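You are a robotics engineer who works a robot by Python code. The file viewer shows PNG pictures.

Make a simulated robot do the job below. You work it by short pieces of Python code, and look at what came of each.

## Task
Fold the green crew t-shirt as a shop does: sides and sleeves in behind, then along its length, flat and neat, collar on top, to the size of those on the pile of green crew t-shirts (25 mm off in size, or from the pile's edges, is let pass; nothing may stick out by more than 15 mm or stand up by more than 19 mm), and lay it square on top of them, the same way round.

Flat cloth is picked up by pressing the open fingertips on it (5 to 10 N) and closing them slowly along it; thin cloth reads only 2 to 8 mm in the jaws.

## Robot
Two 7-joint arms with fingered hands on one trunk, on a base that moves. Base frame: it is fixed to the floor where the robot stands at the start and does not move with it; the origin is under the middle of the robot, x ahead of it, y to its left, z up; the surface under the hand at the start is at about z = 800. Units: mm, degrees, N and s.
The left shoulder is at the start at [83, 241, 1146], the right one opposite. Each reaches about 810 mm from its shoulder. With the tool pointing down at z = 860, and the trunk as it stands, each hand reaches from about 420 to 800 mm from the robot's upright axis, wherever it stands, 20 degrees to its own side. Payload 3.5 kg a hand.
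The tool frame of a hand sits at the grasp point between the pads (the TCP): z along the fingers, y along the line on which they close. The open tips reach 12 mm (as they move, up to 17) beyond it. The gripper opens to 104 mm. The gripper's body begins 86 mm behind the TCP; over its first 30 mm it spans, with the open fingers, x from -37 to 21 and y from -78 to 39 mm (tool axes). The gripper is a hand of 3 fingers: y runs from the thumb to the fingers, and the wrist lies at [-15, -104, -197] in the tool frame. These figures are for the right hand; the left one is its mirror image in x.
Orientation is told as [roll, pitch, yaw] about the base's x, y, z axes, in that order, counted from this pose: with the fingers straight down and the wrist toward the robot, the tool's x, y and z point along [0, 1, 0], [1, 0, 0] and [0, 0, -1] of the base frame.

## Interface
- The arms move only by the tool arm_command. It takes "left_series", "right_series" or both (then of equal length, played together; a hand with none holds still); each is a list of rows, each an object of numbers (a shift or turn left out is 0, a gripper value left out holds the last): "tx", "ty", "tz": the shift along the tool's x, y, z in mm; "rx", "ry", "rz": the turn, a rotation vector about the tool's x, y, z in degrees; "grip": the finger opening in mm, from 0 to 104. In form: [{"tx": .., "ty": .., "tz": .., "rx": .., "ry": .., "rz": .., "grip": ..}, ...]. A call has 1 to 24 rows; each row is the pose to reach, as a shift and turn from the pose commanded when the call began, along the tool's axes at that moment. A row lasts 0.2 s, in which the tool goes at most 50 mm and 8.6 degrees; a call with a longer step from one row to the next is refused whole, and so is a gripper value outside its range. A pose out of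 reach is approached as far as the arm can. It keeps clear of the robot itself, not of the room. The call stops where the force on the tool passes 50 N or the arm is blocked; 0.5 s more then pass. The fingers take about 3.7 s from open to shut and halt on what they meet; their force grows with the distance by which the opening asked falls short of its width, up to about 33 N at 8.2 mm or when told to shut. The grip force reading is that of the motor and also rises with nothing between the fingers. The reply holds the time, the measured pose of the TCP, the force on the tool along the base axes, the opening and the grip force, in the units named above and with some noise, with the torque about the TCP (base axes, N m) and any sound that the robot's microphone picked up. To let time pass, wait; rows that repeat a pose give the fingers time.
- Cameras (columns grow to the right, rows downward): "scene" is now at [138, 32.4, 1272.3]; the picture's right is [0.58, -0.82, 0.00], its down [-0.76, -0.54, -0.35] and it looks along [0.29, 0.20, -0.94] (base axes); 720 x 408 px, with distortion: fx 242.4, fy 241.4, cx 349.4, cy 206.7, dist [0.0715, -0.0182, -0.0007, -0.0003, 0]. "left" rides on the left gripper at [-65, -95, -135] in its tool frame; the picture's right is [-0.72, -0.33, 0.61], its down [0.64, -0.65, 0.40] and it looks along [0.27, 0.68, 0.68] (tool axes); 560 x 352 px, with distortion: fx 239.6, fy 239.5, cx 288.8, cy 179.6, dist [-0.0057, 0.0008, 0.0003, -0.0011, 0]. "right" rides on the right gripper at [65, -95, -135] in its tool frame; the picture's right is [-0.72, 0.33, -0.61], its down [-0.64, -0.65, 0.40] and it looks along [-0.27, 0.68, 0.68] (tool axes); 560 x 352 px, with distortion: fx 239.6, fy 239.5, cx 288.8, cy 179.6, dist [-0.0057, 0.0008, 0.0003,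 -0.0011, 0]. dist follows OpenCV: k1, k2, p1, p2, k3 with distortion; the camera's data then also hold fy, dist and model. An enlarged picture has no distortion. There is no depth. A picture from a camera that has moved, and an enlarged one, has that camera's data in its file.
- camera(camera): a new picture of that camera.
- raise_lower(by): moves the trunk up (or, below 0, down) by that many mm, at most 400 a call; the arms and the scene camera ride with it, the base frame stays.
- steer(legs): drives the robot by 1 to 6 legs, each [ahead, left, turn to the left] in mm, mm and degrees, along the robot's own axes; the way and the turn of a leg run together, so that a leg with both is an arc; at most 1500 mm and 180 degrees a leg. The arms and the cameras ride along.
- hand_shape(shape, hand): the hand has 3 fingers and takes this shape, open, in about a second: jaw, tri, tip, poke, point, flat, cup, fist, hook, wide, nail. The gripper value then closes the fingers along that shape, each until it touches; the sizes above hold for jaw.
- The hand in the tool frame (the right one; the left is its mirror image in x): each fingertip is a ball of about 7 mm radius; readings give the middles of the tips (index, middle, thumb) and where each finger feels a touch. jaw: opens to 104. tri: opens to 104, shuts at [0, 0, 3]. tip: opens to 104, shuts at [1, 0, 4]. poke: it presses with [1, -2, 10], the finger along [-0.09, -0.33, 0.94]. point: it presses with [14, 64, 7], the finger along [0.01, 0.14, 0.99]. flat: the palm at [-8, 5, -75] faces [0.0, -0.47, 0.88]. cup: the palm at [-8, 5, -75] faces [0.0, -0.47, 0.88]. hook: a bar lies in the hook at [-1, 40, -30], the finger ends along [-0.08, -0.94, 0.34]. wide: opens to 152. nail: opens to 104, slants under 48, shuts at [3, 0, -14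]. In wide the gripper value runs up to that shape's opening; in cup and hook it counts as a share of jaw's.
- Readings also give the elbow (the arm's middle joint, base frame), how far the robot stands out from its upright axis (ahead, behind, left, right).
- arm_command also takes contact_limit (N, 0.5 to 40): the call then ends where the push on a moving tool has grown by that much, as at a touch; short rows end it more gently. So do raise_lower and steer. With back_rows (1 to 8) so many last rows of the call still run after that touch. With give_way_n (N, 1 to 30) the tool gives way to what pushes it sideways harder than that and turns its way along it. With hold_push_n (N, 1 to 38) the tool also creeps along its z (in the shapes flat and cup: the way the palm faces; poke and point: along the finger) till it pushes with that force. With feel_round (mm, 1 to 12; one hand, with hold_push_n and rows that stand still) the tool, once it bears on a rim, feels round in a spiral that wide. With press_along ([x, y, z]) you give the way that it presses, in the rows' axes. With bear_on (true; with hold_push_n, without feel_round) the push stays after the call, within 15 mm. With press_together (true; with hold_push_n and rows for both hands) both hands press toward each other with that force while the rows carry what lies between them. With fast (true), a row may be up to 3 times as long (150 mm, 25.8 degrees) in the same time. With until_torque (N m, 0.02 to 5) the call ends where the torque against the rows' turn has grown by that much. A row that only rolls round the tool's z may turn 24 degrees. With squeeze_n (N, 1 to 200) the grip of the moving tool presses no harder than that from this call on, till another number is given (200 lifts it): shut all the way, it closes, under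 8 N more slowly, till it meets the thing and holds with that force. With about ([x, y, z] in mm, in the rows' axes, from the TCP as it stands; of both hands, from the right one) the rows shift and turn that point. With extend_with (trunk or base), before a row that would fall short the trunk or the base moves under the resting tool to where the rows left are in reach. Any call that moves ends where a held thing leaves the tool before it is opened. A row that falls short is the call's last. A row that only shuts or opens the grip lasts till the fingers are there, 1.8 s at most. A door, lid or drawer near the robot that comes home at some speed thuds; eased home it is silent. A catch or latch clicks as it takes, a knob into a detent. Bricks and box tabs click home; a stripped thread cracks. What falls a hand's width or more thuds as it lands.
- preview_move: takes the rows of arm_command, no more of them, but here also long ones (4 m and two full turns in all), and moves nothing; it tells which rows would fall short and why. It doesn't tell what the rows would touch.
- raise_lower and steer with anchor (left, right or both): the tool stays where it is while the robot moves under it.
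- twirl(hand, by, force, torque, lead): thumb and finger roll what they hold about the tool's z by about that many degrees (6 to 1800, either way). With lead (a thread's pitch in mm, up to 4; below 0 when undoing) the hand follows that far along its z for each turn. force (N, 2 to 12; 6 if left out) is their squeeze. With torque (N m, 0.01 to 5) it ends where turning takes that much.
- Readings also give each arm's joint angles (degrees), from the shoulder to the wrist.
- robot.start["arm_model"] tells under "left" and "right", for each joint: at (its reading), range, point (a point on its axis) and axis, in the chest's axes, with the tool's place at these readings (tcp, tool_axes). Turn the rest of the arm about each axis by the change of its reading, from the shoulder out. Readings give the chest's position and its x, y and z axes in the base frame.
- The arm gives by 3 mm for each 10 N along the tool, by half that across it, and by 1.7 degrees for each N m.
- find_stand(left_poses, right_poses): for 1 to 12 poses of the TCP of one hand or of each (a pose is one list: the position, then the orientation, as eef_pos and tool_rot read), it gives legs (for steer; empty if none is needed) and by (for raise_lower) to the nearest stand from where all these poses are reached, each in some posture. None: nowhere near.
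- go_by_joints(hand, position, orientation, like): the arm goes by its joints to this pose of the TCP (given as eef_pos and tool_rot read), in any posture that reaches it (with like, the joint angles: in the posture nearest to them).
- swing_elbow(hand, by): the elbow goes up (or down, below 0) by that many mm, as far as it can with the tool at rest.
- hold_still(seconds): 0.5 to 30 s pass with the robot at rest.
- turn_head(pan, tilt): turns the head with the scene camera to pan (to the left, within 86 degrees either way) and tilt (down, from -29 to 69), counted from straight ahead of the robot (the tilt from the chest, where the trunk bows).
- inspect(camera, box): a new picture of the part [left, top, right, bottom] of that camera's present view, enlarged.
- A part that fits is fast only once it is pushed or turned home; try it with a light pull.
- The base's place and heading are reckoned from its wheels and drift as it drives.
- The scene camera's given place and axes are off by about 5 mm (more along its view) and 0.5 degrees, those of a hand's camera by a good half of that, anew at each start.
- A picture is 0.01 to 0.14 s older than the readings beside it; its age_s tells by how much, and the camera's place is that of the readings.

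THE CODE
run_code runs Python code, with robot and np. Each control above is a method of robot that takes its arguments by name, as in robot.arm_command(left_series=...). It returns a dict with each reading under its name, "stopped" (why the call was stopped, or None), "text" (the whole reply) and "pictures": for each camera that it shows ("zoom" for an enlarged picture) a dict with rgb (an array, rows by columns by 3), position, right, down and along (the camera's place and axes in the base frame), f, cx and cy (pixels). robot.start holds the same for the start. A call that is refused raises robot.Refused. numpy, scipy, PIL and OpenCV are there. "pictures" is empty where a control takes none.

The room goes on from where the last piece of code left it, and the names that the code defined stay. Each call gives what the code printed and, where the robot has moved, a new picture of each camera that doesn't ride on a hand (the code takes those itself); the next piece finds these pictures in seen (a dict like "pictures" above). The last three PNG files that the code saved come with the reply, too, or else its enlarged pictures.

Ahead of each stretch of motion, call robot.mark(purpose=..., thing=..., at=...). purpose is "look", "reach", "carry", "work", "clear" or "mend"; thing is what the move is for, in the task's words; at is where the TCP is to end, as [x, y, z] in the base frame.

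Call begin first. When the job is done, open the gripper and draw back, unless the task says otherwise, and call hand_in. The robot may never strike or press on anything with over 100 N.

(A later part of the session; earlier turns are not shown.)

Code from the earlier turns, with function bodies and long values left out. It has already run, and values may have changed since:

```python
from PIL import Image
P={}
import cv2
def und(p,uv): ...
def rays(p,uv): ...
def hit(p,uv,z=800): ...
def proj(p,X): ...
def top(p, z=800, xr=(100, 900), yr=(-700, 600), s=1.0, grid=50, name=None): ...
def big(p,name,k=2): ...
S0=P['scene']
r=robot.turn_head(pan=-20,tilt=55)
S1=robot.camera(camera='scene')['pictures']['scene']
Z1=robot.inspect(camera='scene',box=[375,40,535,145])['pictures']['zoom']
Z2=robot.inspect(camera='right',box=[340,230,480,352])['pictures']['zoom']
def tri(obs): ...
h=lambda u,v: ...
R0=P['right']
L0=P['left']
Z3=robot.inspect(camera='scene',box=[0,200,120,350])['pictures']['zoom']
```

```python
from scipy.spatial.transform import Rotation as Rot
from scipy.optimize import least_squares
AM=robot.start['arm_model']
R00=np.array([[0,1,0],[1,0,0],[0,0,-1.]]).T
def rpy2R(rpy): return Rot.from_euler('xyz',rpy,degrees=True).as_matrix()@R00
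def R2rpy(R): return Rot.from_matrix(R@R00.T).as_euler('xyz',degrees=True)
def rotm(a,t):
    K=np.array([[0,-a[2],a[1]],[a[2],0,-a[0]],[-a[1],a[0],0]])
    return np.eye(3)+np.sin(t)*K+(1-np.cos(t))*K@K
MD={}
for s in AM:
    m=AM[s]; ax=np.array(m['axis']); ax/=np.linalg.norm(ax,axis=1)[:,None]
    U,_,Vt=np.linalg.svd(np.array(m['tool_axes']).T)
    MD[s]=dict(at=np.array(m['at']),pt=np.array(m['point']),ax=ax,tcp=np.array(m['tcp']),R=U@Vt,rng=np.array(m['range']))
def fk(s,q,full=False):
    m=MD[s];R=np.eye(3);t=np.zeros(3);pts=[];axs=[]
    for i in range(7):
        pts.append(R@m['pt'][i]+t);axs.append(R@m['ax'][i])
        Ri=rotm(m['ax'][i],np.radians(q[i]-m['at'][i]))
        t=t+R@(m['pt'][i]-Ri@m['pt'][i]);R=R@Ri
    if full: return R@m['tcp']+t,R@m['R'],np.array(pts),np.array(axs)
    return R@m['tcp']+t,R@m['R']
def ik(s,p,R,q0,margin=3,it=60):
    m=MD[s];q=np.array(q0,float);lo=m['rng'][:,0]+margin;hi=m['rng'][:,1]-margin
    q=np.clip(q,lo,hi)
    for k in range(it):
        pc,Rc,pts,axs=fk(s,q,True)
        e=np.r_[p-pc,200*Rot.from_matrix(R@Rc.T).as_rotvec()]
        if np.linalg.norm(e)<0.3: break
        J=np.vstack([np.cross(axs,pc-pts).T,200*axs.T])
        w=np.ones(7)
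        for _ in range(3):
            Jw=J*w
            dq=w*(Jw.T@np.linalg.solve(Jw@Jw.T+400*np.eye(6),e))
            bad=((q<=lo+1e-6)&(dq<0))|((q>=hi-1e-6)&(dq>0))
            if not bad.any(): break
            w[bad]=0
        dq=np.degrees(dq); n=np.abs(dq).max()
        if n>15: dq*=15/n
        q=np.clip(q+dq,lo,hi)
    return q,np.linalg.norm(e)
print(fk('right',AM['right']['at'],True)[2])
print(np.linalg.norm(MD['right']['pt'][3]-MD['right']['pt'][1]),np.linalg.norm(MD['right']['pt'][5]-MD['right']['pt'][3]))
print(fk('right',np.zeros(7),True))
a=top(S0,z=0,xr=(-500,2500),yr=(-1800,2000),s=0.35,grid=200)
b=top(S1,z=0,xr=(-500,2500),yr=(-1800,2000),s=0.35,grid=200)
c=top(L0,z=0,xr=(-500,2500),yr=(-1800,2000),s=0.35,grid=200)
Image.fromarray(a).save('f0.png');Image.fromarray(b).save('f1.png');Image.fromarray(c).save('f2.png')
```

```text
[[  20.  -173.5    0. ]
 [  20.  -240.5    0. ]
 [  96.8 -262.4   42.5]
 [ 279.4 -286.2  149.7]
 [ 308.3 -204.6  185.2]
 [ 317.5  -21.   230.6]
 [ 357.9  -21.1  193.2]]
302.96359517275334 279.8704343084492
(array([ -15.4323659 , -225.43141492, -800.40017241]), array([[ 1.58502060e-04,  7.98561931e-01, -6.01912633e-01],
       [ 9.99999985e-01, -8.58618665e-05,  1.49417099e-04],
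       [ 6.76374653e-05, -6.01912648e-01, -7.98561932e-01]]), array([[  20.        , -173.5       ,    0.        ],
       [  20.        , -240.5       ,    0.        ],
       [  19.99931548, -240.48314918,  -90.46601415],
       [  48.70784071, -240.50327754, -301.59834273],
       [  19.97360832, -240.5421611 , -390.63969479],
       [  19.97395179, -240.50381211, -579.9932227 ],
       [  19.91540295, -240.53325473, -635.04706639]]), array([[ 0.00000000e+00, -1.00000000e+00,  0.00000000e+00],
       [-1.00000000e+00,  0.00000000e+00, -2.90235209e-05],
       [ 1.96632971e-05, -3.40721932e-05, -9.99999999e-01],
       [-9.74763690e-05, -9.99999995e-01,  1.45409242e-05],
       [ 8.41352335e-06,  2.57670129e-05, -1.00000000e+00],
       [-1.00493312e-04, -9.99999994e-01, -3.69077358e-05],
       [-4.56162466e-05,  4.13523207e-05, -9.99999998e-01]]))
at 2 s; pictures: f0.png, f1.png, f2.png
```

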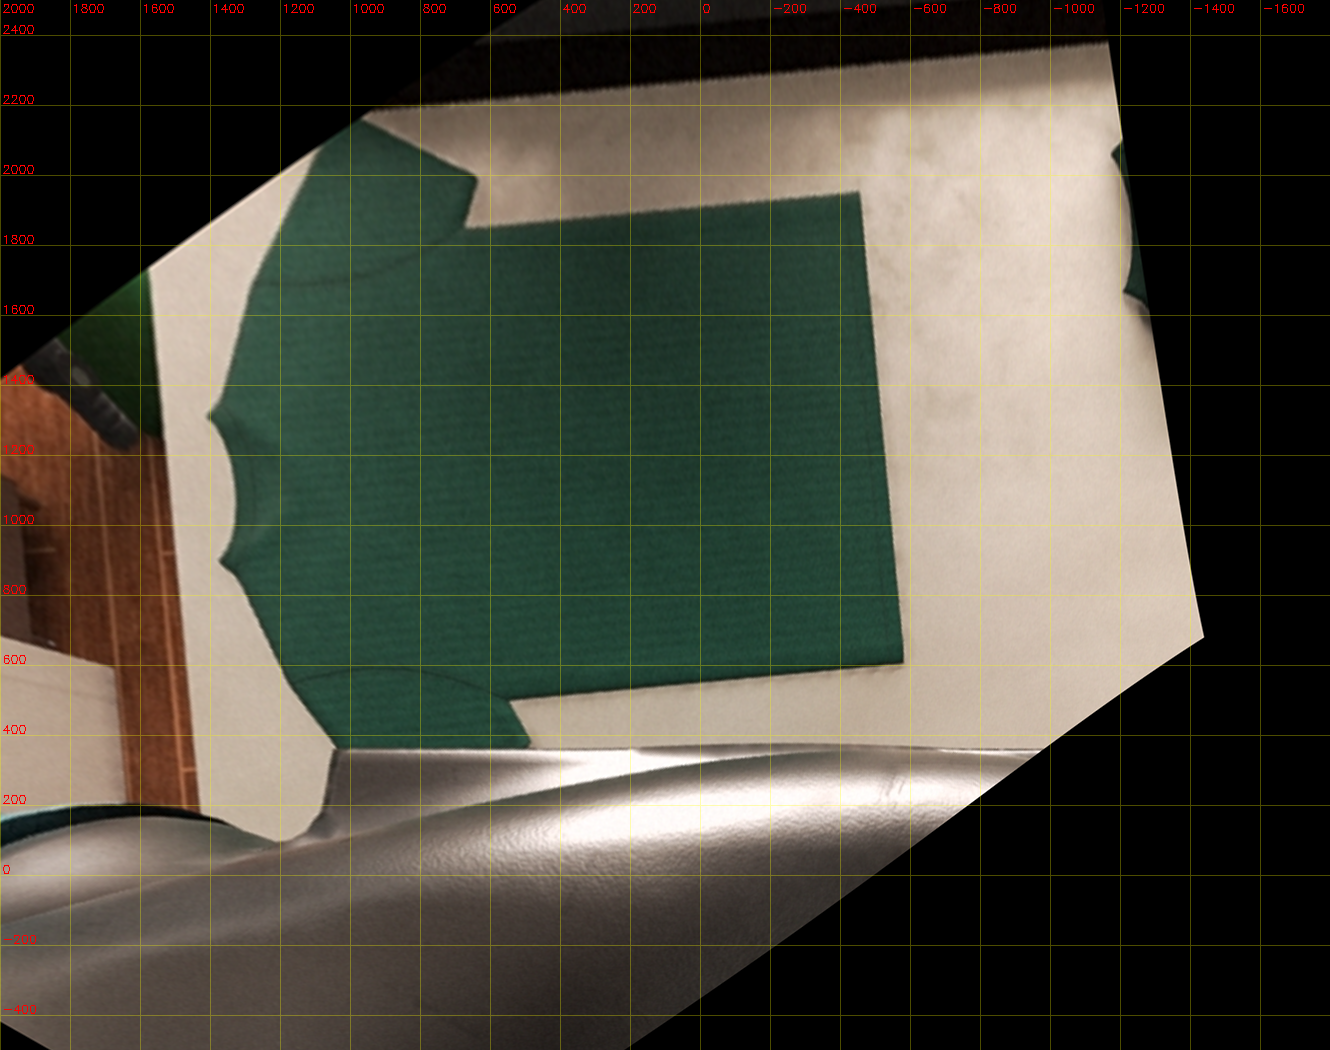

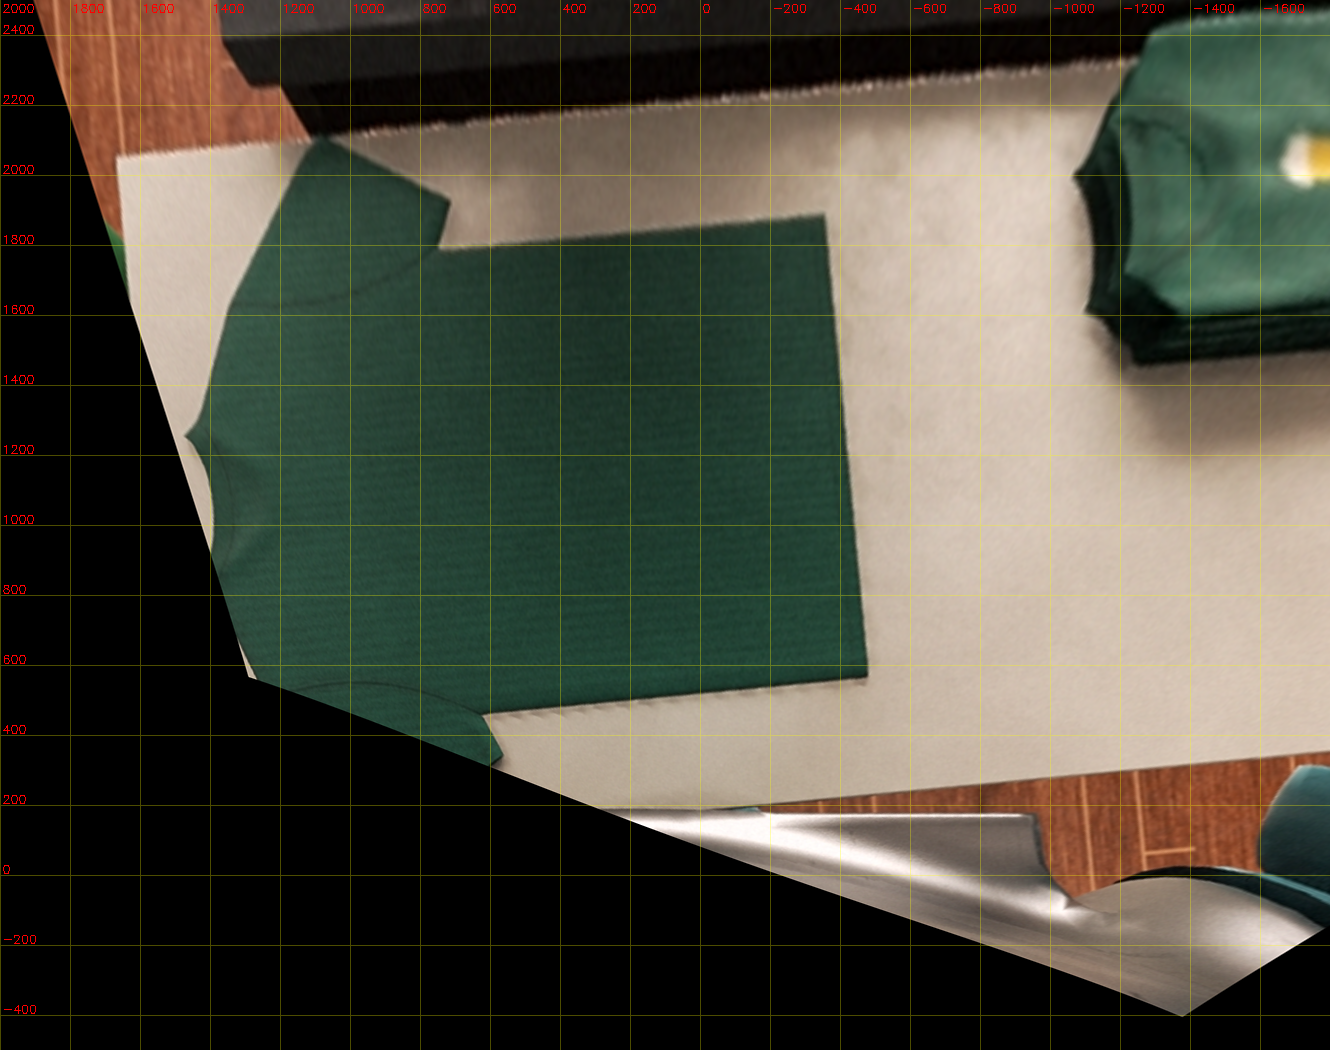

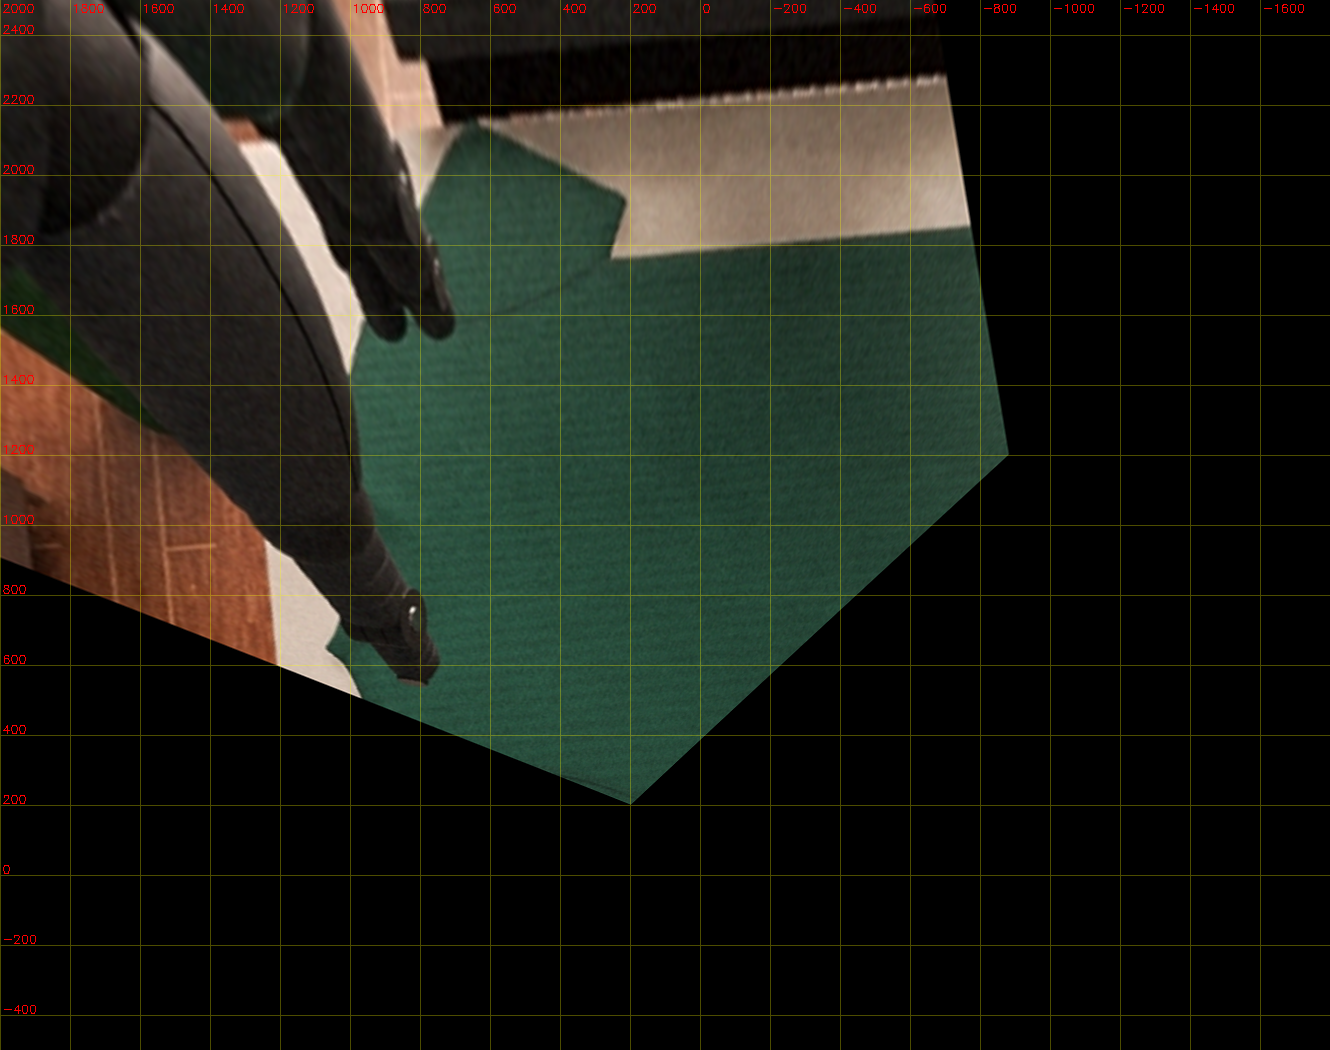

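```python
TH=np.radians(5.3); O=np.array([563.,-173.]); A_=np.array([-np.sin(TH),np.cos(TH)]); B_=np.array([np.cos(TH),np.sin(TH)])
def W(a,b,z=815): 
    p=O+a*A_+b*B_; return np.array([p[0],p[1],z])
def ps(p,rpy): return [float(x) for x in list(p)+list(rpy)]
def fs(l,r):
    k={}
    if l: k['left_poses']=l
    if r: k['right_poses']=r
    try:
        o=robot.find_stand(**k); print(o['text'])
    except robot.Refused as e: print('refused',e)
print('far'); fs([ps(W(490,335),[0,0,5]),ps(W(490,143,1000),[0,-20,5]),ps(W(490,-50),[0,-30,5])],[ps(W(30,228),[0,0,5]),ps(W(30,60),[0,-30,5])])
print('far left only'); fs([ps(W(490,335),[0,0,5])],None)
print('near'); fs([ps(W(490,-335),[0,0,5]),ps(W(490,-143,1000),[0,0,5]),ps(W(490,50),[0,10,5])],[ps(W(30,-228),[0,0,5]),ps(W(30,-60),[0,10,5])])
for x in [650,700,750,800,850,900,1000]:
    print(x); fs([[x,241,815,0,0,0]],[[x,-241,815,0,0,0]])
print(rpy2R([0,-30,0]))
```

```text
far
legs: None
by: None
far left only
legs: [[0.0, 225.0, 0.0], [0.0, 0.0, -60.0]]
by: 0.0
near
legs: [[0.0, -75.0, 0.0]]
by: 100.0
650
legs: []
by: -100.0
700
legs: [[75.0, 0.0, 0.0]]
by: 0.0
750
legs: []
by: -200.0
800
legs: []
by: -200.0
850
legs: None
by: None
900
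legs: None
by: None
1000
legs: None
by: None
[[ 0.         0.8660254  0.5      ]
 [ 1.         0.         0.       ]
 [ 0.         0.5       -0.8660254]]
at 2 s; pictures: scene
```

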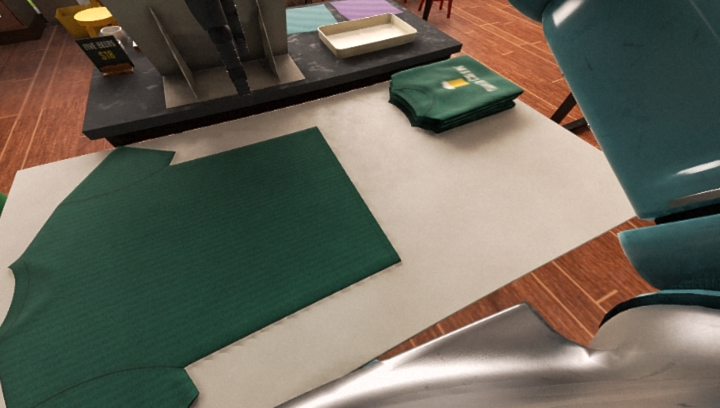

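```python
robot.mark(purpose='look',thing='green crew t-shirt (near sleeve) and room beside the table',at=[407,329,1038])
r=robot.turn_head(pan=70,tilt=42)
S2=robot.camera(camera='scene')['pictures']['scene']
big(S2,'s2.png'); top(S2,xr=(-300,900),yr=(-100,1400),s=0.9,name='top2.png')
for y in [-600,-900,-1100]:
  for x in [700,850,950]:
    print(x,y); fs([[x-110,y+130,880,0,0,90]],[[x+110,y+130,880,0,0,90]])
```

```text
700 -600
legs: [[675.0, -1125.0, 0.0], [0.0, 0.0, 90.0]]
by: -100.0
850 -600
legs: [[900.0, -1050.0, 0.0], [0.0, 0.0, 90.0]]
by: 0.0
950 -600
legs: [[900.0, -1050.0, 0.0], [0.0, 0.0, 90.0]]
by: 0.0
700 -900
legs: [[300.0, -1125.0, 0.0], [0.0, 0.0, 30.0]]
by: -200.0
850 -900
legs: [[450.0, -1125.0, 0.0], [0.0, 0.0, 30.0]]
by: -200.0
950 -900
legs: [[600.0, -1125.0, 0.0], [0.0, 0.0, 30.0]]
by: -100.0
700 -1100
legs: [[300.0, -1125.0, 0.0], [0.0, 0.0, 15.0]]
by: 0.0
850 -1100
legs: [[450.0, -1125.0, 0.0], [0.0, 0.0, 15.0]]
by: 0.0
950 -1100
legs: [[525.0, -1125.0, 0.0], [0.0, 0.0, 15.0]]
by: -100.0
at 4 s; pictures: scene, s2.png, top2.png
```

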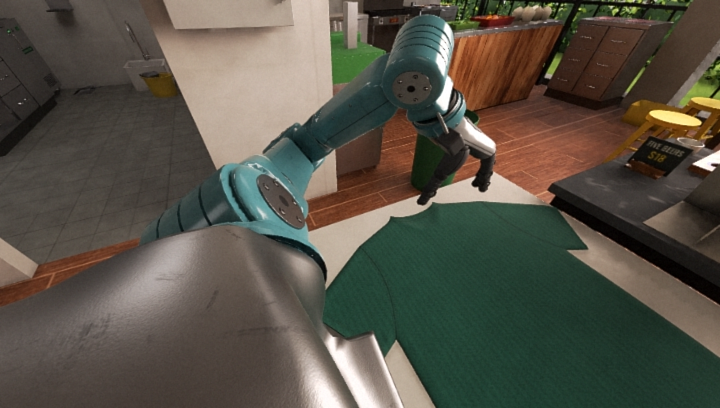

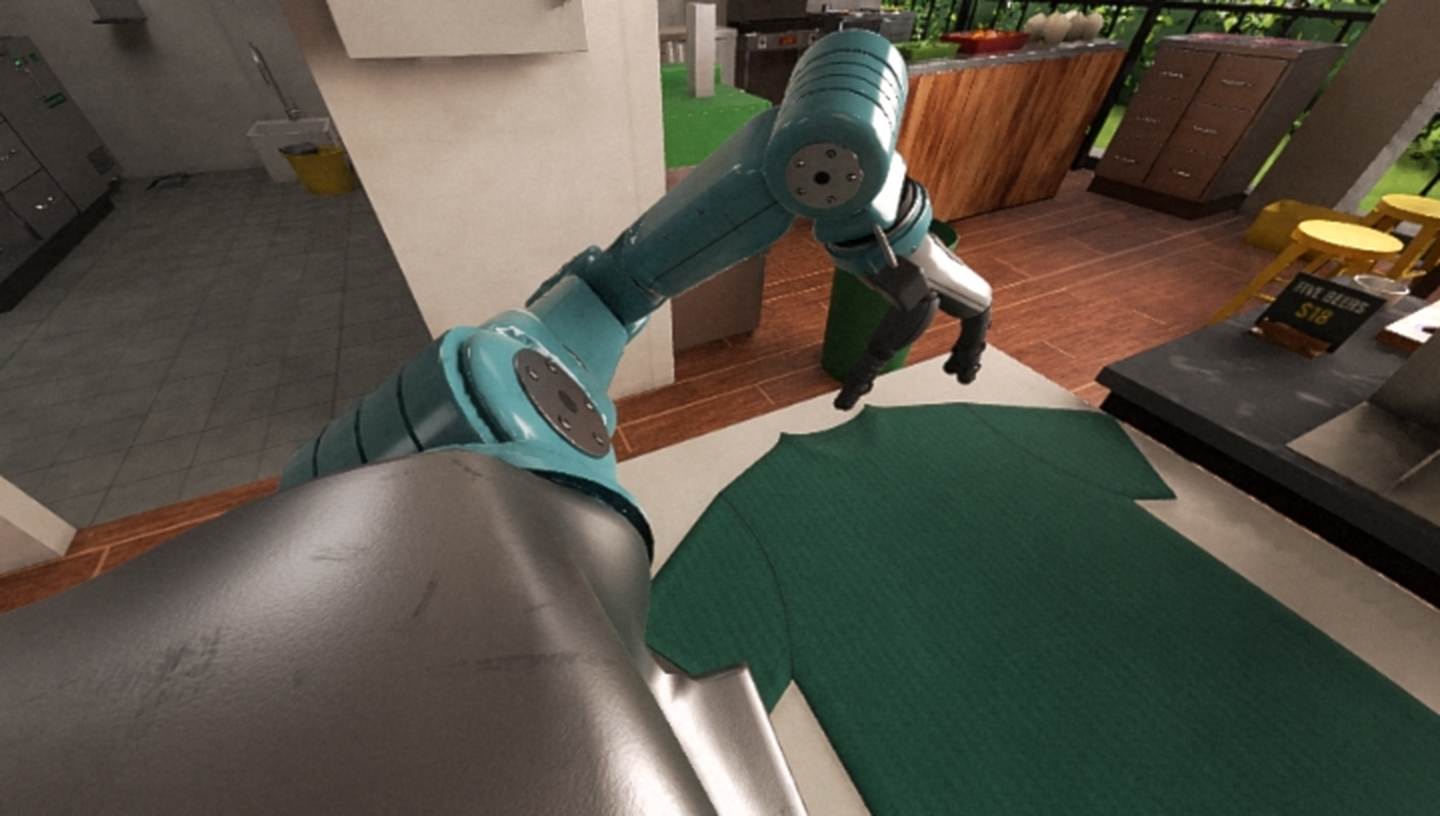

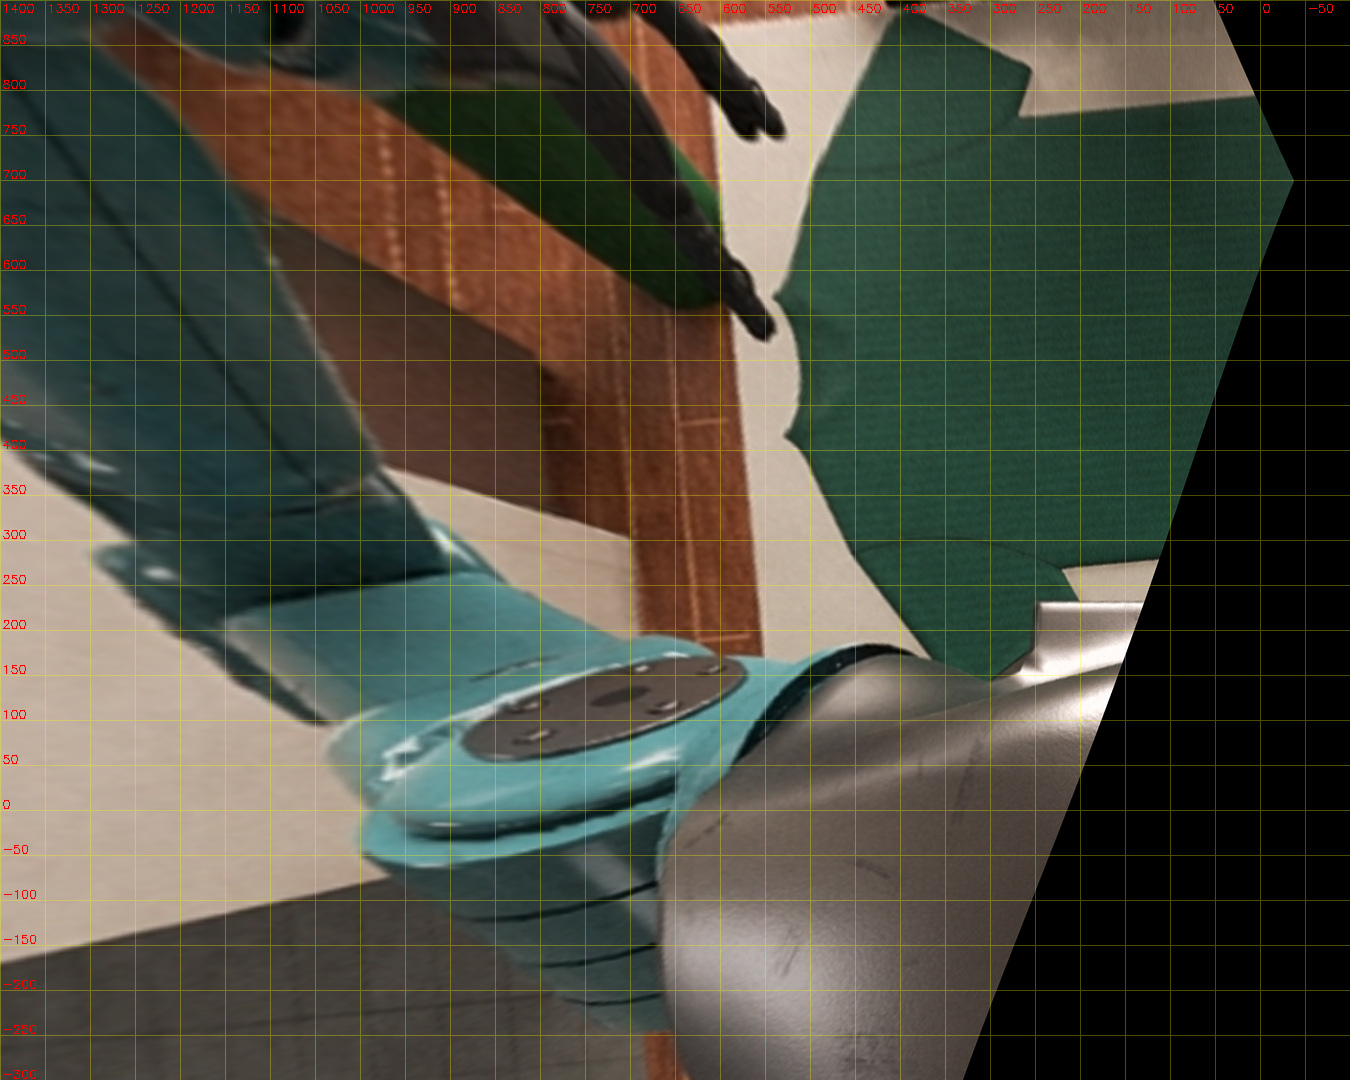

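```python
def Rz(d): return Rot.from_euler('z',d,degrees=True).as_matrix()
def chest(base,hd,cp=(63.8,0,1149.6),bow=10.2):
    Rb=Rz(hd); return np.array([base[0],base[1],0])+Rb@np.array(cp), Rb@Rot.from_euler('y',bow,degrees=True).as_matrix()
def track(s,poses,ch,q0=None,verbose=True):
    c,Rc=ch; q=np.array(q0 if q0 is not None else MD[s]['at'],float); out=[]
    for p,R in poses:
        q,e=ik(s,Rc.T@(np.array(p)-c),Rc.T@R,q,it=120)
        el=Rc@fk(s,q,True)[2][3]+c
        out.append(e)
        if verbose: print(s[0],np.round(p),R2rpy(R).round(),'err %.1f'%e,q.round(),'elbow',el.round())
    return max(out)
def RT(pitch=0,yaw=5.3,roll=0): return rpy2R([roll,pitch,yaw])
for bb in [-760,-800]:
    ch=chest(W(250,bb)[:2],5.3)
    print(bb)
    track('left',[(W(490,-335,900),RT()),(W(490,-335),RT()),(W(490,-435,840),RT(10)),(W(490,-370,940),RT(10)),(W(490,-243,990),RT(10)),(W(490,-120,920),RT(10)),(W(490,-51,825),RT(10))],ch)
    track('right',[(W(130,-228,1000),RT()),(W(30,-228),RT()),(W(30,-328,840),RT(10)),(W(30,-243,900),RT(10)),(W(30,-158,825),RT(20))],ch)
```

```text
-760
l [184. 284. 900.] [0. 0. 5.] err 4.7 [ 35.  51. -27. 141.  37. -98.  53.] elbow [-70. 489. 976.]
l [184. 284. 815.] [0. 0. 5.] err 0.0 [ 22.  52. -32. 136.  22. -83.  53.] elbow [-114.  485.  955.]
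l [ 85. 275. 840.] [-0. 10.  5.] err 39.0 [ 24.  56. -30. 141.  43. -96.  55.] elbow [-110.  499.  976.]
l [149. 281. 940.] [-0. 10.  5.] err 7.0 [  48.   51.  -27.  141.   57. -112.   58.] elbow [ -35.  492. 1004.]
l [276. 292. 990.] [-0. 10.  5.] err 0.1 [  68.   41.  -35.  113.   53. -110.   44.] elbow [  41.  456. 1038.]
l [398. 304. 920.] [-0. 10.  5.] err 0.0 [ 72.  29. -43.  78.  43. -90.  28.] elbow [  82.  405. 1037.]
l [467. 310. 825.] [-0. 10.  5.] err 0.1 [ 77.  15. -46.  38.  40. -66.  14.] elbow [ 118.  335. 1045.]
r [ 324.  -65. 1000.] [0. 0. 5.] err 0.3 [106.  37. -86. 114.  61. -86.  77.] elbow [ 158. -361. 1172.]
r [ 333. -164.  815.] [0. 0. 5.] err 0.0 [ 86.  52. -98. 113.  36. -63.  77.] elbow [ 107. -428. 1090.]
r [ 234. -173.  840.] [-0. 10.  5.] err 0.0 [ 89.  60. -98. 131.  47. -73.  79.] elbow [  82. -456. 1107.]
r [ 318. -166.  900.] [-0. 10.  5.] err 0.0 [ 97.  53. -93. 114.  62. -73.  65.] elbow [ 113. -429. 1135.]
r [ 403. -158.  825.] [ 0. 20.  5.] err 0.1 [ 91.  35. -95.  74.  74. -66.  44.] elbow [ 162. -349. 1103.]
-800
l [184. 284. 900.] [0. 0. 5.] err 0.0 [ 40.  48. -30. 134.  36. -96.  50.] elbow [-90. 476. 975.]
l [184. 284. 815.] [0. 0. 5.] err 0.0 [ 29.  48. -34. 128.  24. -82.  50.] elbow [-125.  471.  952.]
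l [ 85. 275. 840.] [-0. 10.  5.] err 11.9 [ 26.  54. -31. 141.  38. -96.  55.] elbow [-142.  491.  972.]
l [149. 281. 940.] [-0. 10.  5.] err 0.1 [  49.   47.  -27.  134.   52. -111.   52.] elbow [-60. 474. 994.]
l [276. 292. 990.] [-0. 10.  5.] err 0.2 [  70.   35.  -34.  102.   48. -108.   37.] elbow [  21.  431. 1037.]
l [398. 304. 920.] [-0. 10.  5.] err 0.2 [ 77.  22. -41.  61.  40. -85.  21.] elbow [  66.  370. 1053.]
l [467. 310. 825.] [-0. 10.  5.] err 19.2 [ 88.   3. -55.   5.  54. -51.   2.] elbow [ 103.  270. 1097.]
r [ 324.  -65. 1000.] [0. 0. 5.] err 0.1 [105.  34. -87. 104.  61. -82.  71.] elbow [ 125. -351. 1171.]
r [ 333. -164.  815.] [0. 0. 5.] err 0.2 [ 86.  48. -96. 103.  40. -59.  72.] elbow [  82. -414. 1088.]
r [ 234. -173.  840.] [-0. 10.  5.] err 0.0 [ 89.  56. -96. 122.  50. -71.  74.] elbow [  57. -446. 1107.]
r [ 318. -166.  900.] [-0. 10.  5.] err 0.0 [ 97.  48. -92. 103.  64. -71.  60.] elbow [  89. -414. 1133.]
r [ 403. -158.  825.] [ 0. 20.  5.] err 0.1 [ 91.  27. -93.  57.  77. -65.  34.] elbow [ 136. -314. 1098.]
at 4 s; pictures: none, as the robot has not moved
```

```python
robot.mark(purpose='reach',thing='near side and sleeve of the green crew t-shirt',at=[190,275,900])
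r=robot.steer(legs=[[-230,14,5.1]])
print(r['text'])
r=robot.turn_head(pan=0,tilt=52)
S3=robot.camera(camera='scene')['pictures']['scene']
big(S3,'s3.png'); top(S3,xr=(50,1000),yr=(-400,700),s=1.2,name='top3.png')
```

```text
time_s: 5.9
left_eef_pos: [149.2, 369.6, 1037.7]
left_tool_rot: [-0.1, -0.1, 5.2]
left_contact_force: [0.2, -0.1, -0.2]
left_ft_torque: [-0.01, 0.02, 0.0]
left_width: 103.7
left_gripper_force: 0.1
left_shape: jaw
left_fingertips: [[-6.3, 58.0, 3.1], [11.6, 59.2, 4.1], [0.4, -59.3, 2.0]]
left_joint angles: [41.6, 66.1, 1.8, 139.0, 70.8, -104.9, 44.9]
left_elbow: [-103.0, 535.0, 1057.0]
right_eef_pos: [293.7, 46.3, 1123.0]
right_tool_rot: [0.0, 0.0, 5.2]
right_contact_force: [-0.3, -0.4, 0.0]
right_ft_torque: [0.05, -0.03, 0.02]
right_width: 103.7
right_gripper_force: 0.0
right_shape: jaw
right_fingertips: [[5.9, 58.4, 2.7], [-10.6, 58.4, 3.8], [0.4, -59.0, 2.7]]
right_joint angles: [119.0, 14.0, -79.2, 94.6, 72.7, -97.4, 77.9]
right_elbow: [163.0, -247.0, 1247.0]
trunk travel left (down, up): [-244.0, 511.0]
robot x, y, heading: [-226.5, 0.5, 5.0]
stands out: [600.0, 240.0, 590.0, 350.0]
chest position: [-162.7, 10.6, 1149.6]
chest axes: [[0.9801, 0.0897, -0.1773], [-0.0912, 0.9958, 0.0], [0.1766, 0.0162, 0.9842]]
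head pan, tilt: [69.9, 42.0]
at 8 s; pictures: scene, s3.png, top3.png
```

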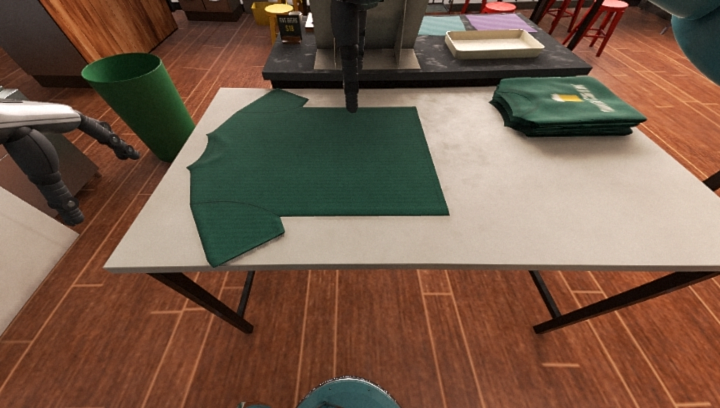

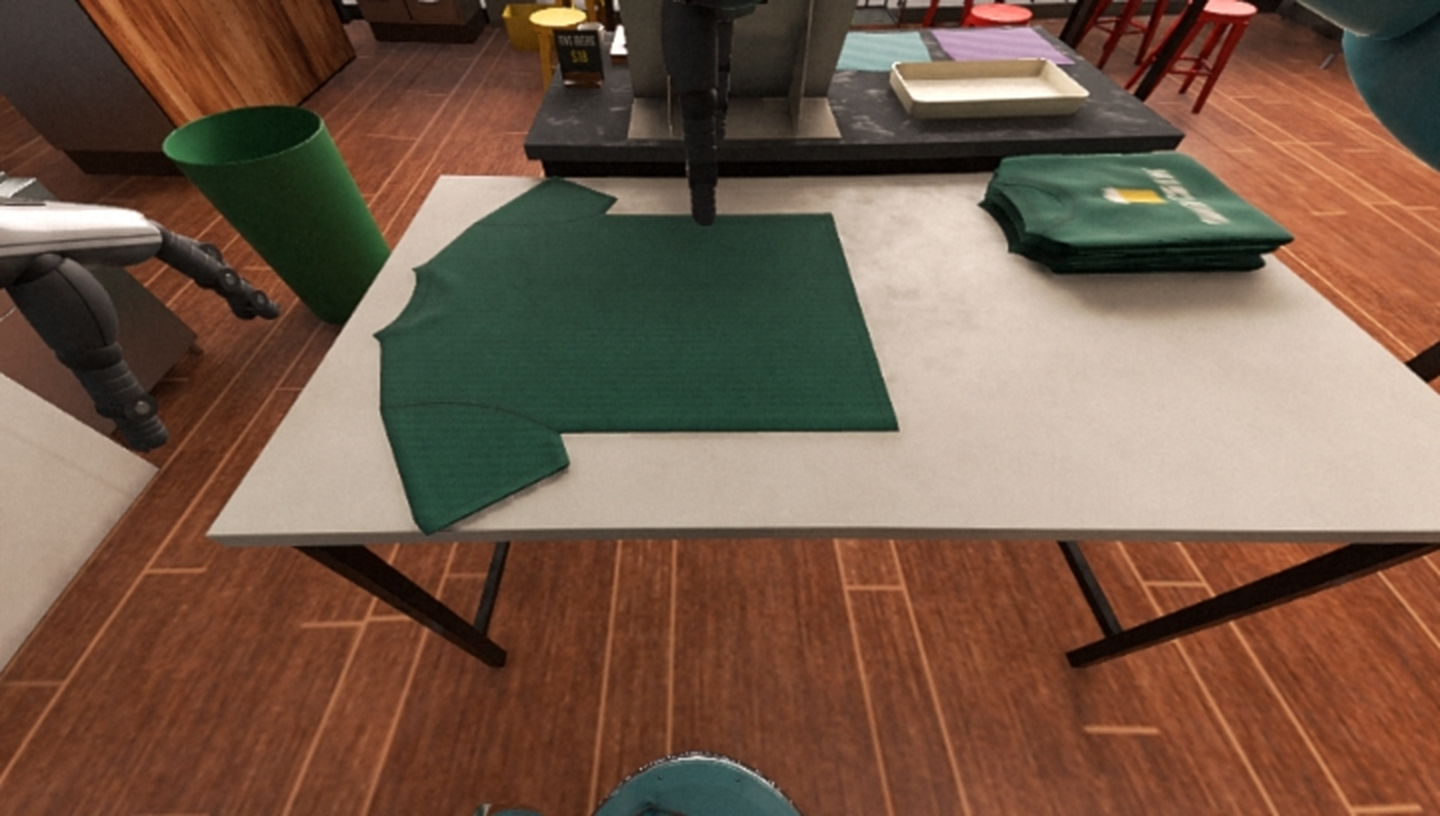

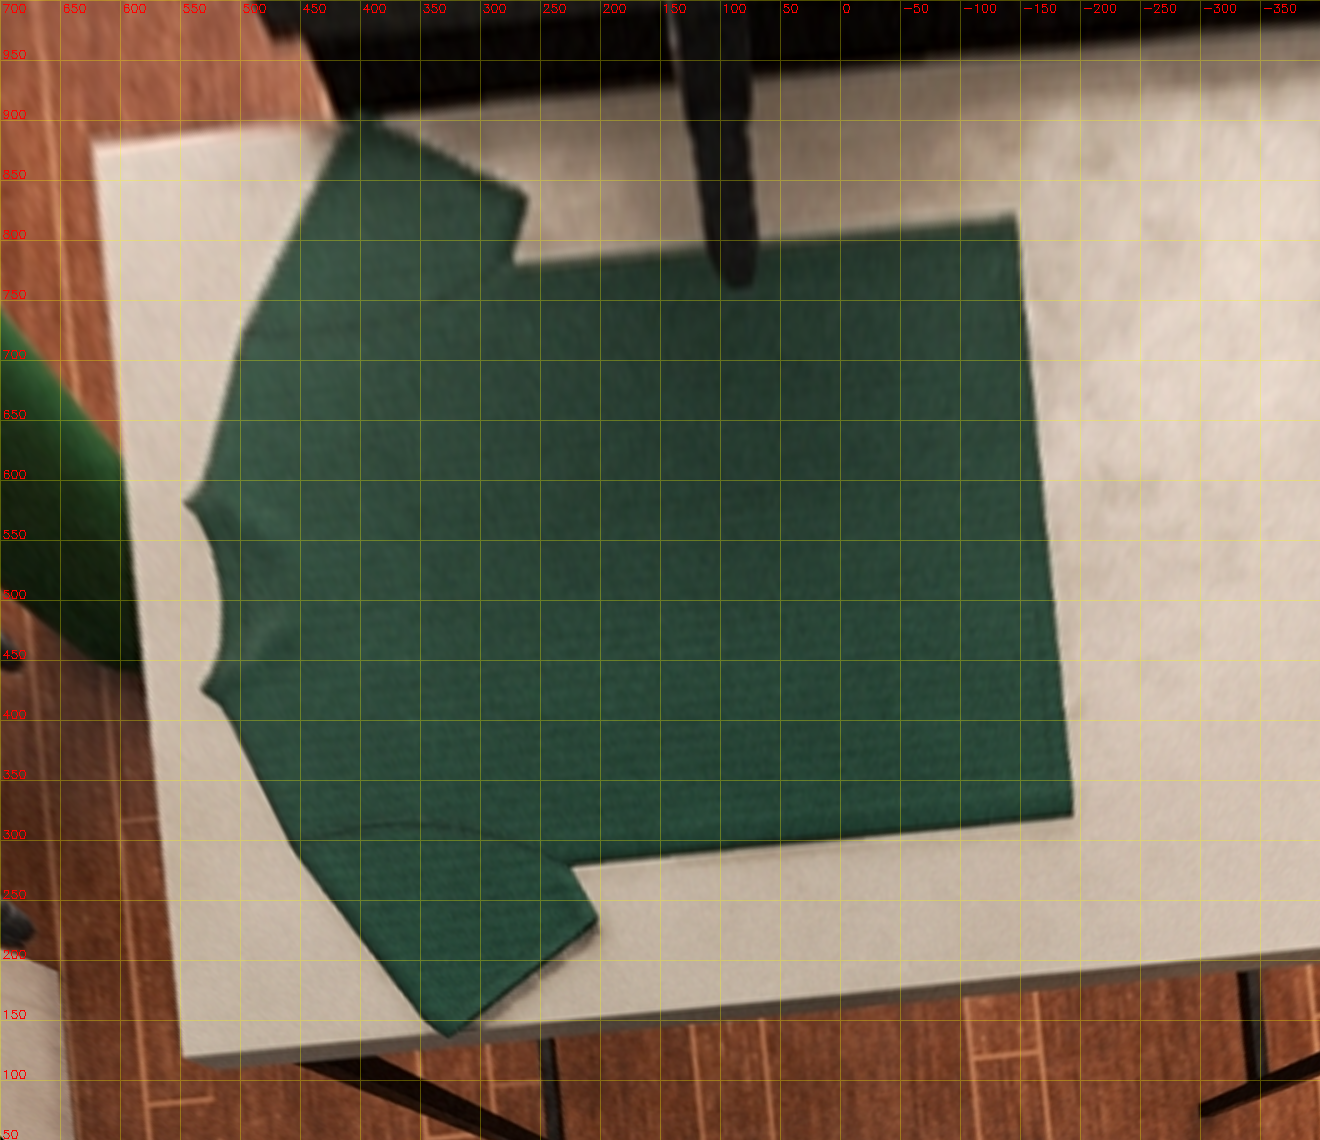

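```python
from scipy.spatial.transform import Slerp
from scipy.interpolate import PchipInterpolator
ST=dict(r)
def ab(p):
    p=np.array(p,float); d=p[...,:2]-O
    return np.stack([d@A_,d@B_]+([p[...,2]] if p.shape[-1]>2 else []),-1)
def topab(p,z=803,ar=(-100,800),br=(-450,450),s=1.3,grid=50,name=None):
    bs=np.arange(br[1],br[0],-1/s); as_=np.arange(ar[1],ar[0],-1/s)
    Aa,Bb=np.meshgrid(as_,bs)
    X=O[0]+Aa*A_[0]+Bb*B_[0]; Y=O[1]+Aa*A_[1]+Bb*B_[1]
    uv=proj(p,np.stack([X.ravel(),Y.ravel(),np.full(X.size,z)],1)).reshape(X.shape+(2,)).astype(np.float32)
    im=np.ascontiguousarray(cv2.remap(p['rgb'],uv[...,0],uv[...,1],cv2.INTER_CUBIC))
    im=(255*(im/255.)**0.75).astype(np.uint8)
    if grid:
        ov=im.copy()
        gb=range(int(np.ceil(br[0]/grid)*grid),int(br[1])+1,grid); ga=range(int(np.ceil(ar[0]/grid)*grid),int(ar[1])+1,grid)
        for x in gb: r_=int(round((br[1]-x)*s)); cv2.line(ov,(0,r_),(im.shape[1],r_),(255,255,0),1)
        for y in ga: c=int(round((ar[1]-y)*s)); cv2.line(ov,(c,0),(c,im.shape[0]),(255,255,0),1)
        im=cv2.addWeighted(ov,0.25,im,0.75,0)
        for x in gb: cv2.putText(im,str(x),(2,int(round((br[1]-x)*s))-2),0,0.4,(255,0,0),1)
        for y in ga: cv2.putText(im,str(y),(int(round((ar[1]-y)*s))+2,12),0,0.4,(255,0,0),1)
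    if name: Image.fromarray(im).save(name)
    return im
def cur(s): return np.array(ST[s+'_eef_pos']),rpy2R(ST[s+'_tool_rot'])
def upd(r,show=True):
    ST.update({k:v for k,v in r.items() if k not in('pictures','text')})
    if show:
        print('t',r.get('time_s'),'stopped',r.get('stopped'))
        for s in('left','right'):
            print(' ',s,'ab',ab(ST[s+'_eef_pos']).round(1),'rot',ST[s+'_tool_rot'],'F',ST[s+'_contact_force'],'w',ST[s+'_width'],'gf',ST[s+'_gripper_force'],'q',np.round(ST[s+'_joint angles']))
        known=('time_s','left_','right_','trunk travel','robot x','stands out','chest','head pan')
        for l in r['text'].split('\n'):
            if not l.startswith(known) or 'touch' in l: print('  #',l)
def curve(s,wps,n,ease=True,start=None):
    # wps: list of (pos,R); smooth path from the present pose, n rows
    p0,R0_=start or cur(s)
    Ps=np.array([p0]+[w[0] for w in wps]); Rs=Rot.from_matrix([R0_]+[w[1] for w in wps])
    d=np.linalg.norm(np.diff(Ps,axis=0),axis=1)+np.degrees((Rs[1:]*Rs[:-1].inv()).magnitude())*2+1e-3
    t=np.r_[0,np.cumsum(d)];t/=t[-1]
    u=np.arange(1,n+1)/n
    if ease: u=0.5*u+0.5*(0.5-0.5*np.cos(np.pi*u))
    u=np.clip(u,0,1)
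    pp=PchipInterpolator(t,Ps)(u); rr=Slerp(t,Rs)(u).as_matrix()
    return list(zip(pp,rr))
def rows(s,poses,grip=None,start=None):
    p0,R0_=start or cur(s); out=[]
    for i,(p,R) in enumerate(poses):
        t=R0_.T@(np.array(p)-p0); rv=np.degrees(Rot.from_matrix(R0_.T@R).as_rotvec())
        d=dict(zip(['tx','ty','tz','rx','ry','rz'],[round(float(x),2) for x in np.r_[t,rv]]))
        if grip is not None:
            g=grip[i] if hasattr(grip,'__len__') else grip
            if g is not None: d['grip']=float(g)
        out.append(d)
    return out
def ser(L=None,R=None,gl=None,gr=None):
    k={}
    if L is not None: k['left_series']=rows('left',L,gl)
    if R is not None: k['right_series']=rows('right',R,gr)
    return k
def pv(L=None,R=None):
    o=robot.preview_move(**ser(L,R)); print(o['text']); return o
def go(L=None,R=None,gl=None,gr=None,show=True,**kw):
    r=robot.arm_command(**ser(L,R,gl,gr),**kw); upd(r,show); return r
def chnow():
    return np.array(ST['chest position']),np.array(ST['chest axes']).T
def cam(c): return robot.camera(camera=c)['pictures'][c]
def zoom(c,box): return robot.inspect(camera=c,box=[int(x) for x in box])['pictures']['zoom']
def mk(purpose,thing,p): robot.mark(purpose=purpose,thing=thing,at=[round(float(x),1) for x in p])
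Zs=zoom('scene',[170,60,470,280])
topab(Zs,name='t.png')
print(ab([-226.5,0.5]))
ch=chnow()
track('left',[(W(490,-322,900),RT(0,36)),(W(490,-322),RT(0,36)),(W(490,-420,850),RT(0,30)),(W(490,-370,940),RT(0,20)),(W(490,-243,990),RT(5,5)),(W(490,-120,920),RT(10,-15)),(W(490,-51,825),RT(10,-26))],ch)
L=curve('left',[(W(490,-322,865),RT(0,36))],14); R=curve('right',[(W(25,-218,865),RT(0,5.3))],14)
pv(L,R)
```

```text
[ 245.68481392 -770.09835229]
l [197. 285. 900.] [ 0.  0. 36.] err 0.1 [  65.   51.  -62.  135.   36. -112.   95.] elbow [  -7.  486. 1036.]
l [197. 285. 815.] [ 0.  0. 36.] err 0.3 [  56.   51.  -70.  129.   23. -101.   98.] elbow [ -28.  483. 1007.]
l [100. 276. 850.] [ 0.  0. 30.] err 43.0 [  59.   52.  -73.  141.   32. -112.  100.] elbow [ -26.  487. 1017.]
l [149. 281. 940.] [ 0.  0. 20.] err 26.0 [  72.   58.  -59.  141.   53. -106.   84.] elbow [ -22.  509. 1074.]
l [276. 292. 990.] [0. 5. 5.] err 0.2 [ 81.  52. -56. 115.  60. -93.  53.] elbow [  11.  492. 1094.]
l [398. 304. 920.] [  0.  10. -15.] err 0.0 [ 83.  34. -61.  70.  65. -76.   9.] elbow [  75.  424. 1082.]
l [467. 310. 825.] [ -0.  10. -26.] err 9.5 [ 87.   9. -59.  11.  74. -58. -36.] elbow [ 128.  303. 1089.]
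every row is in reach
left fingertips at the last pose, as now bent (base frame): [[248.0, 315.0, 862.0], [239.0, 329.0, 861.0], [150.0, 251.0, 863.0]]
right fingertips at the last pose, as now bent (base frame): [[401.0, -157.0, 862.0], [404.0, -174.0, 861.0], [285.0, -174.0, 863.0]]
at 8 s; pictures: scene, t.png
```

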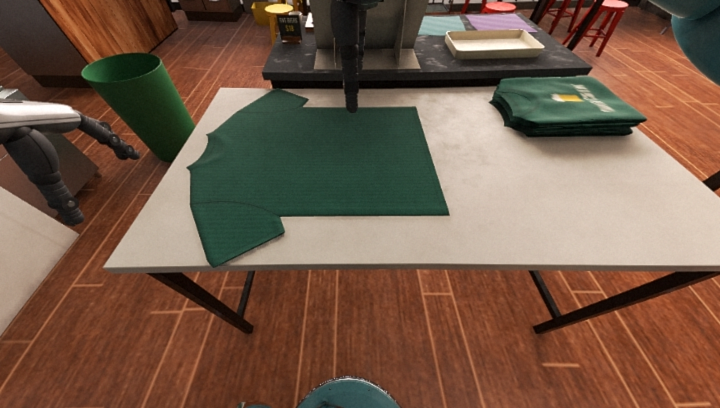

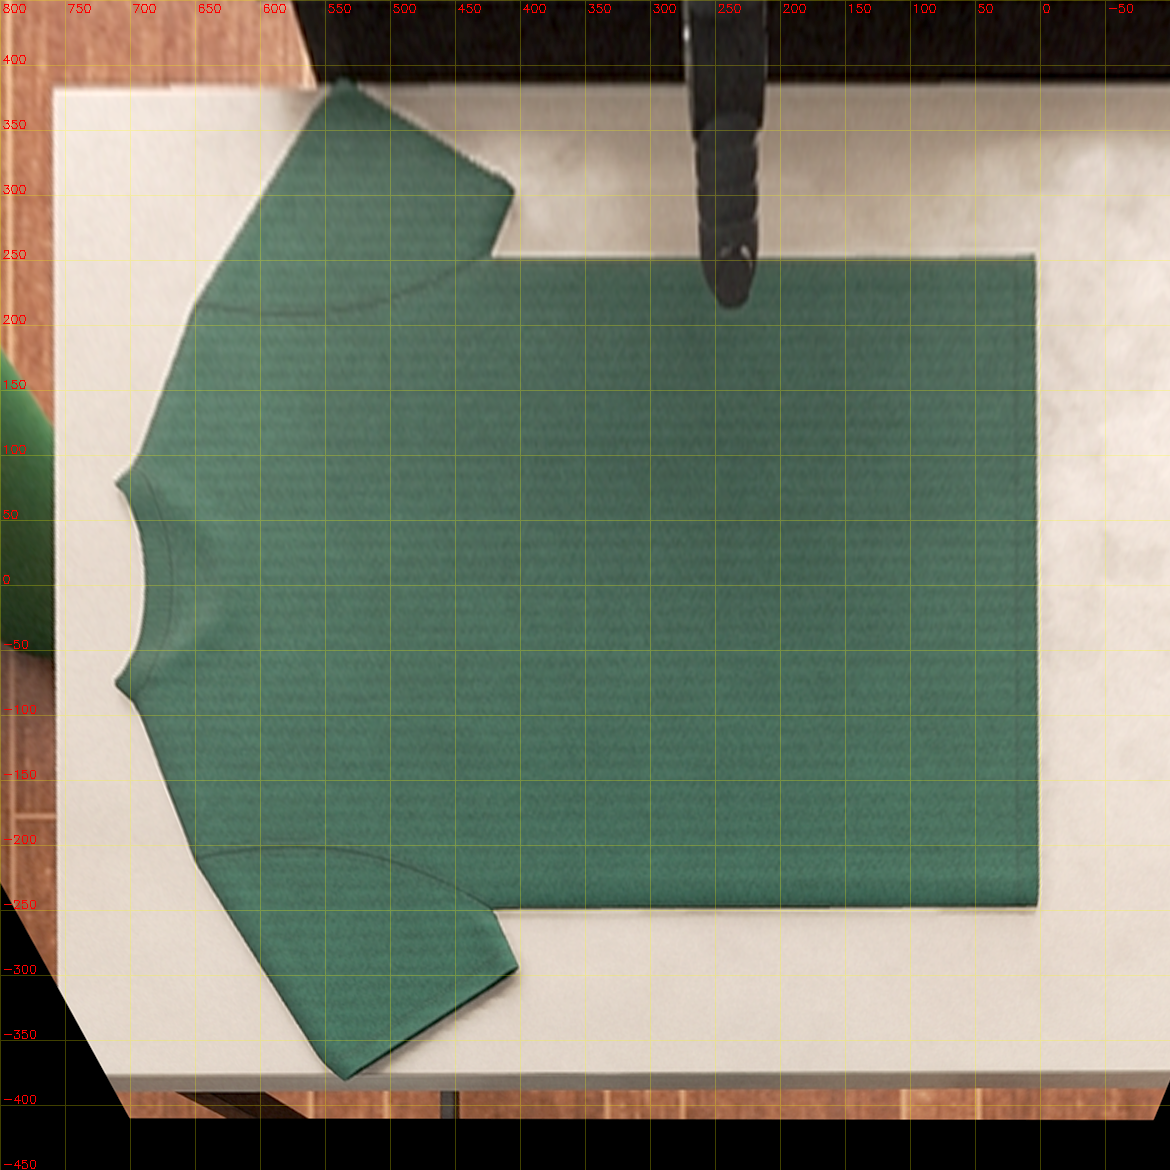

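```python
gL=W(491,-317,860); gR=W(27,-217,860)
mk('reach','near sleeve and near hem corner of the green crew t-shirt',gL)
n=14
L=curve('left',[(gL,RT(0,34))],n); R=curve('right',[(gR,RT(0,5.3))],n)
g=list(np.linspace(104,40,n-1)[1:])+[40,40]
go(L,R,g,g)
print(ST['left_fingertips'],ST['right_fingertips'],ST['chest position'])
Lc=cam('left');Rc=cam('right');Sc=cam('scene')
a=np.hstack([Lc['rgb'],Rc['rgb']]);Image.fromarray(a).resize((1680,528),Image.LANCZOS).save('h.png')
t1=topab(Lc,ar=(350,600),br=(-420,-200),s=3,grid=25);t2=topab(Rc,ar=(-70,180),br=(-320,-100),s=3,grid=25)
Image.fromarray(np.hstack([t1,t2])).save('t.png')
```

```text
t 11.0 stopped None
  left ab [ 490.6 -317.   860. ] rot [-0.1, -0.2, 34.1] F [0.1, 0.4, 0.4] w 38.9 gf 0.1 q [  42.   44.  -45.  132.   19. -111.   80.]
  right ab [  27.3 -217.4  859.8] rot [0.0, 0.0, 5.2] F [0.3, -0.4, 0.2] w 37.5 gf 0.1 q [ 89.  52. -94. 111.  44. -65.  71.]
  # left joints allow a turn about the tool's z of: [260.0, -70.0]
  # right joints allow a turn about the tool's z of: [130.0, -190.0]
[[-5.6, 28.1, 4.3], [10.9, 27.1, 3.5], [0.2, -27.9, 3.0]] [[6.1, 26.7, 4.0], [-11.6, 26.5, 3.8], [0.4, -28.1, 3.2]] [-163.7, 10.5, 1150.6]
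at 11 s; pictures: scene, h.png, t.png
```

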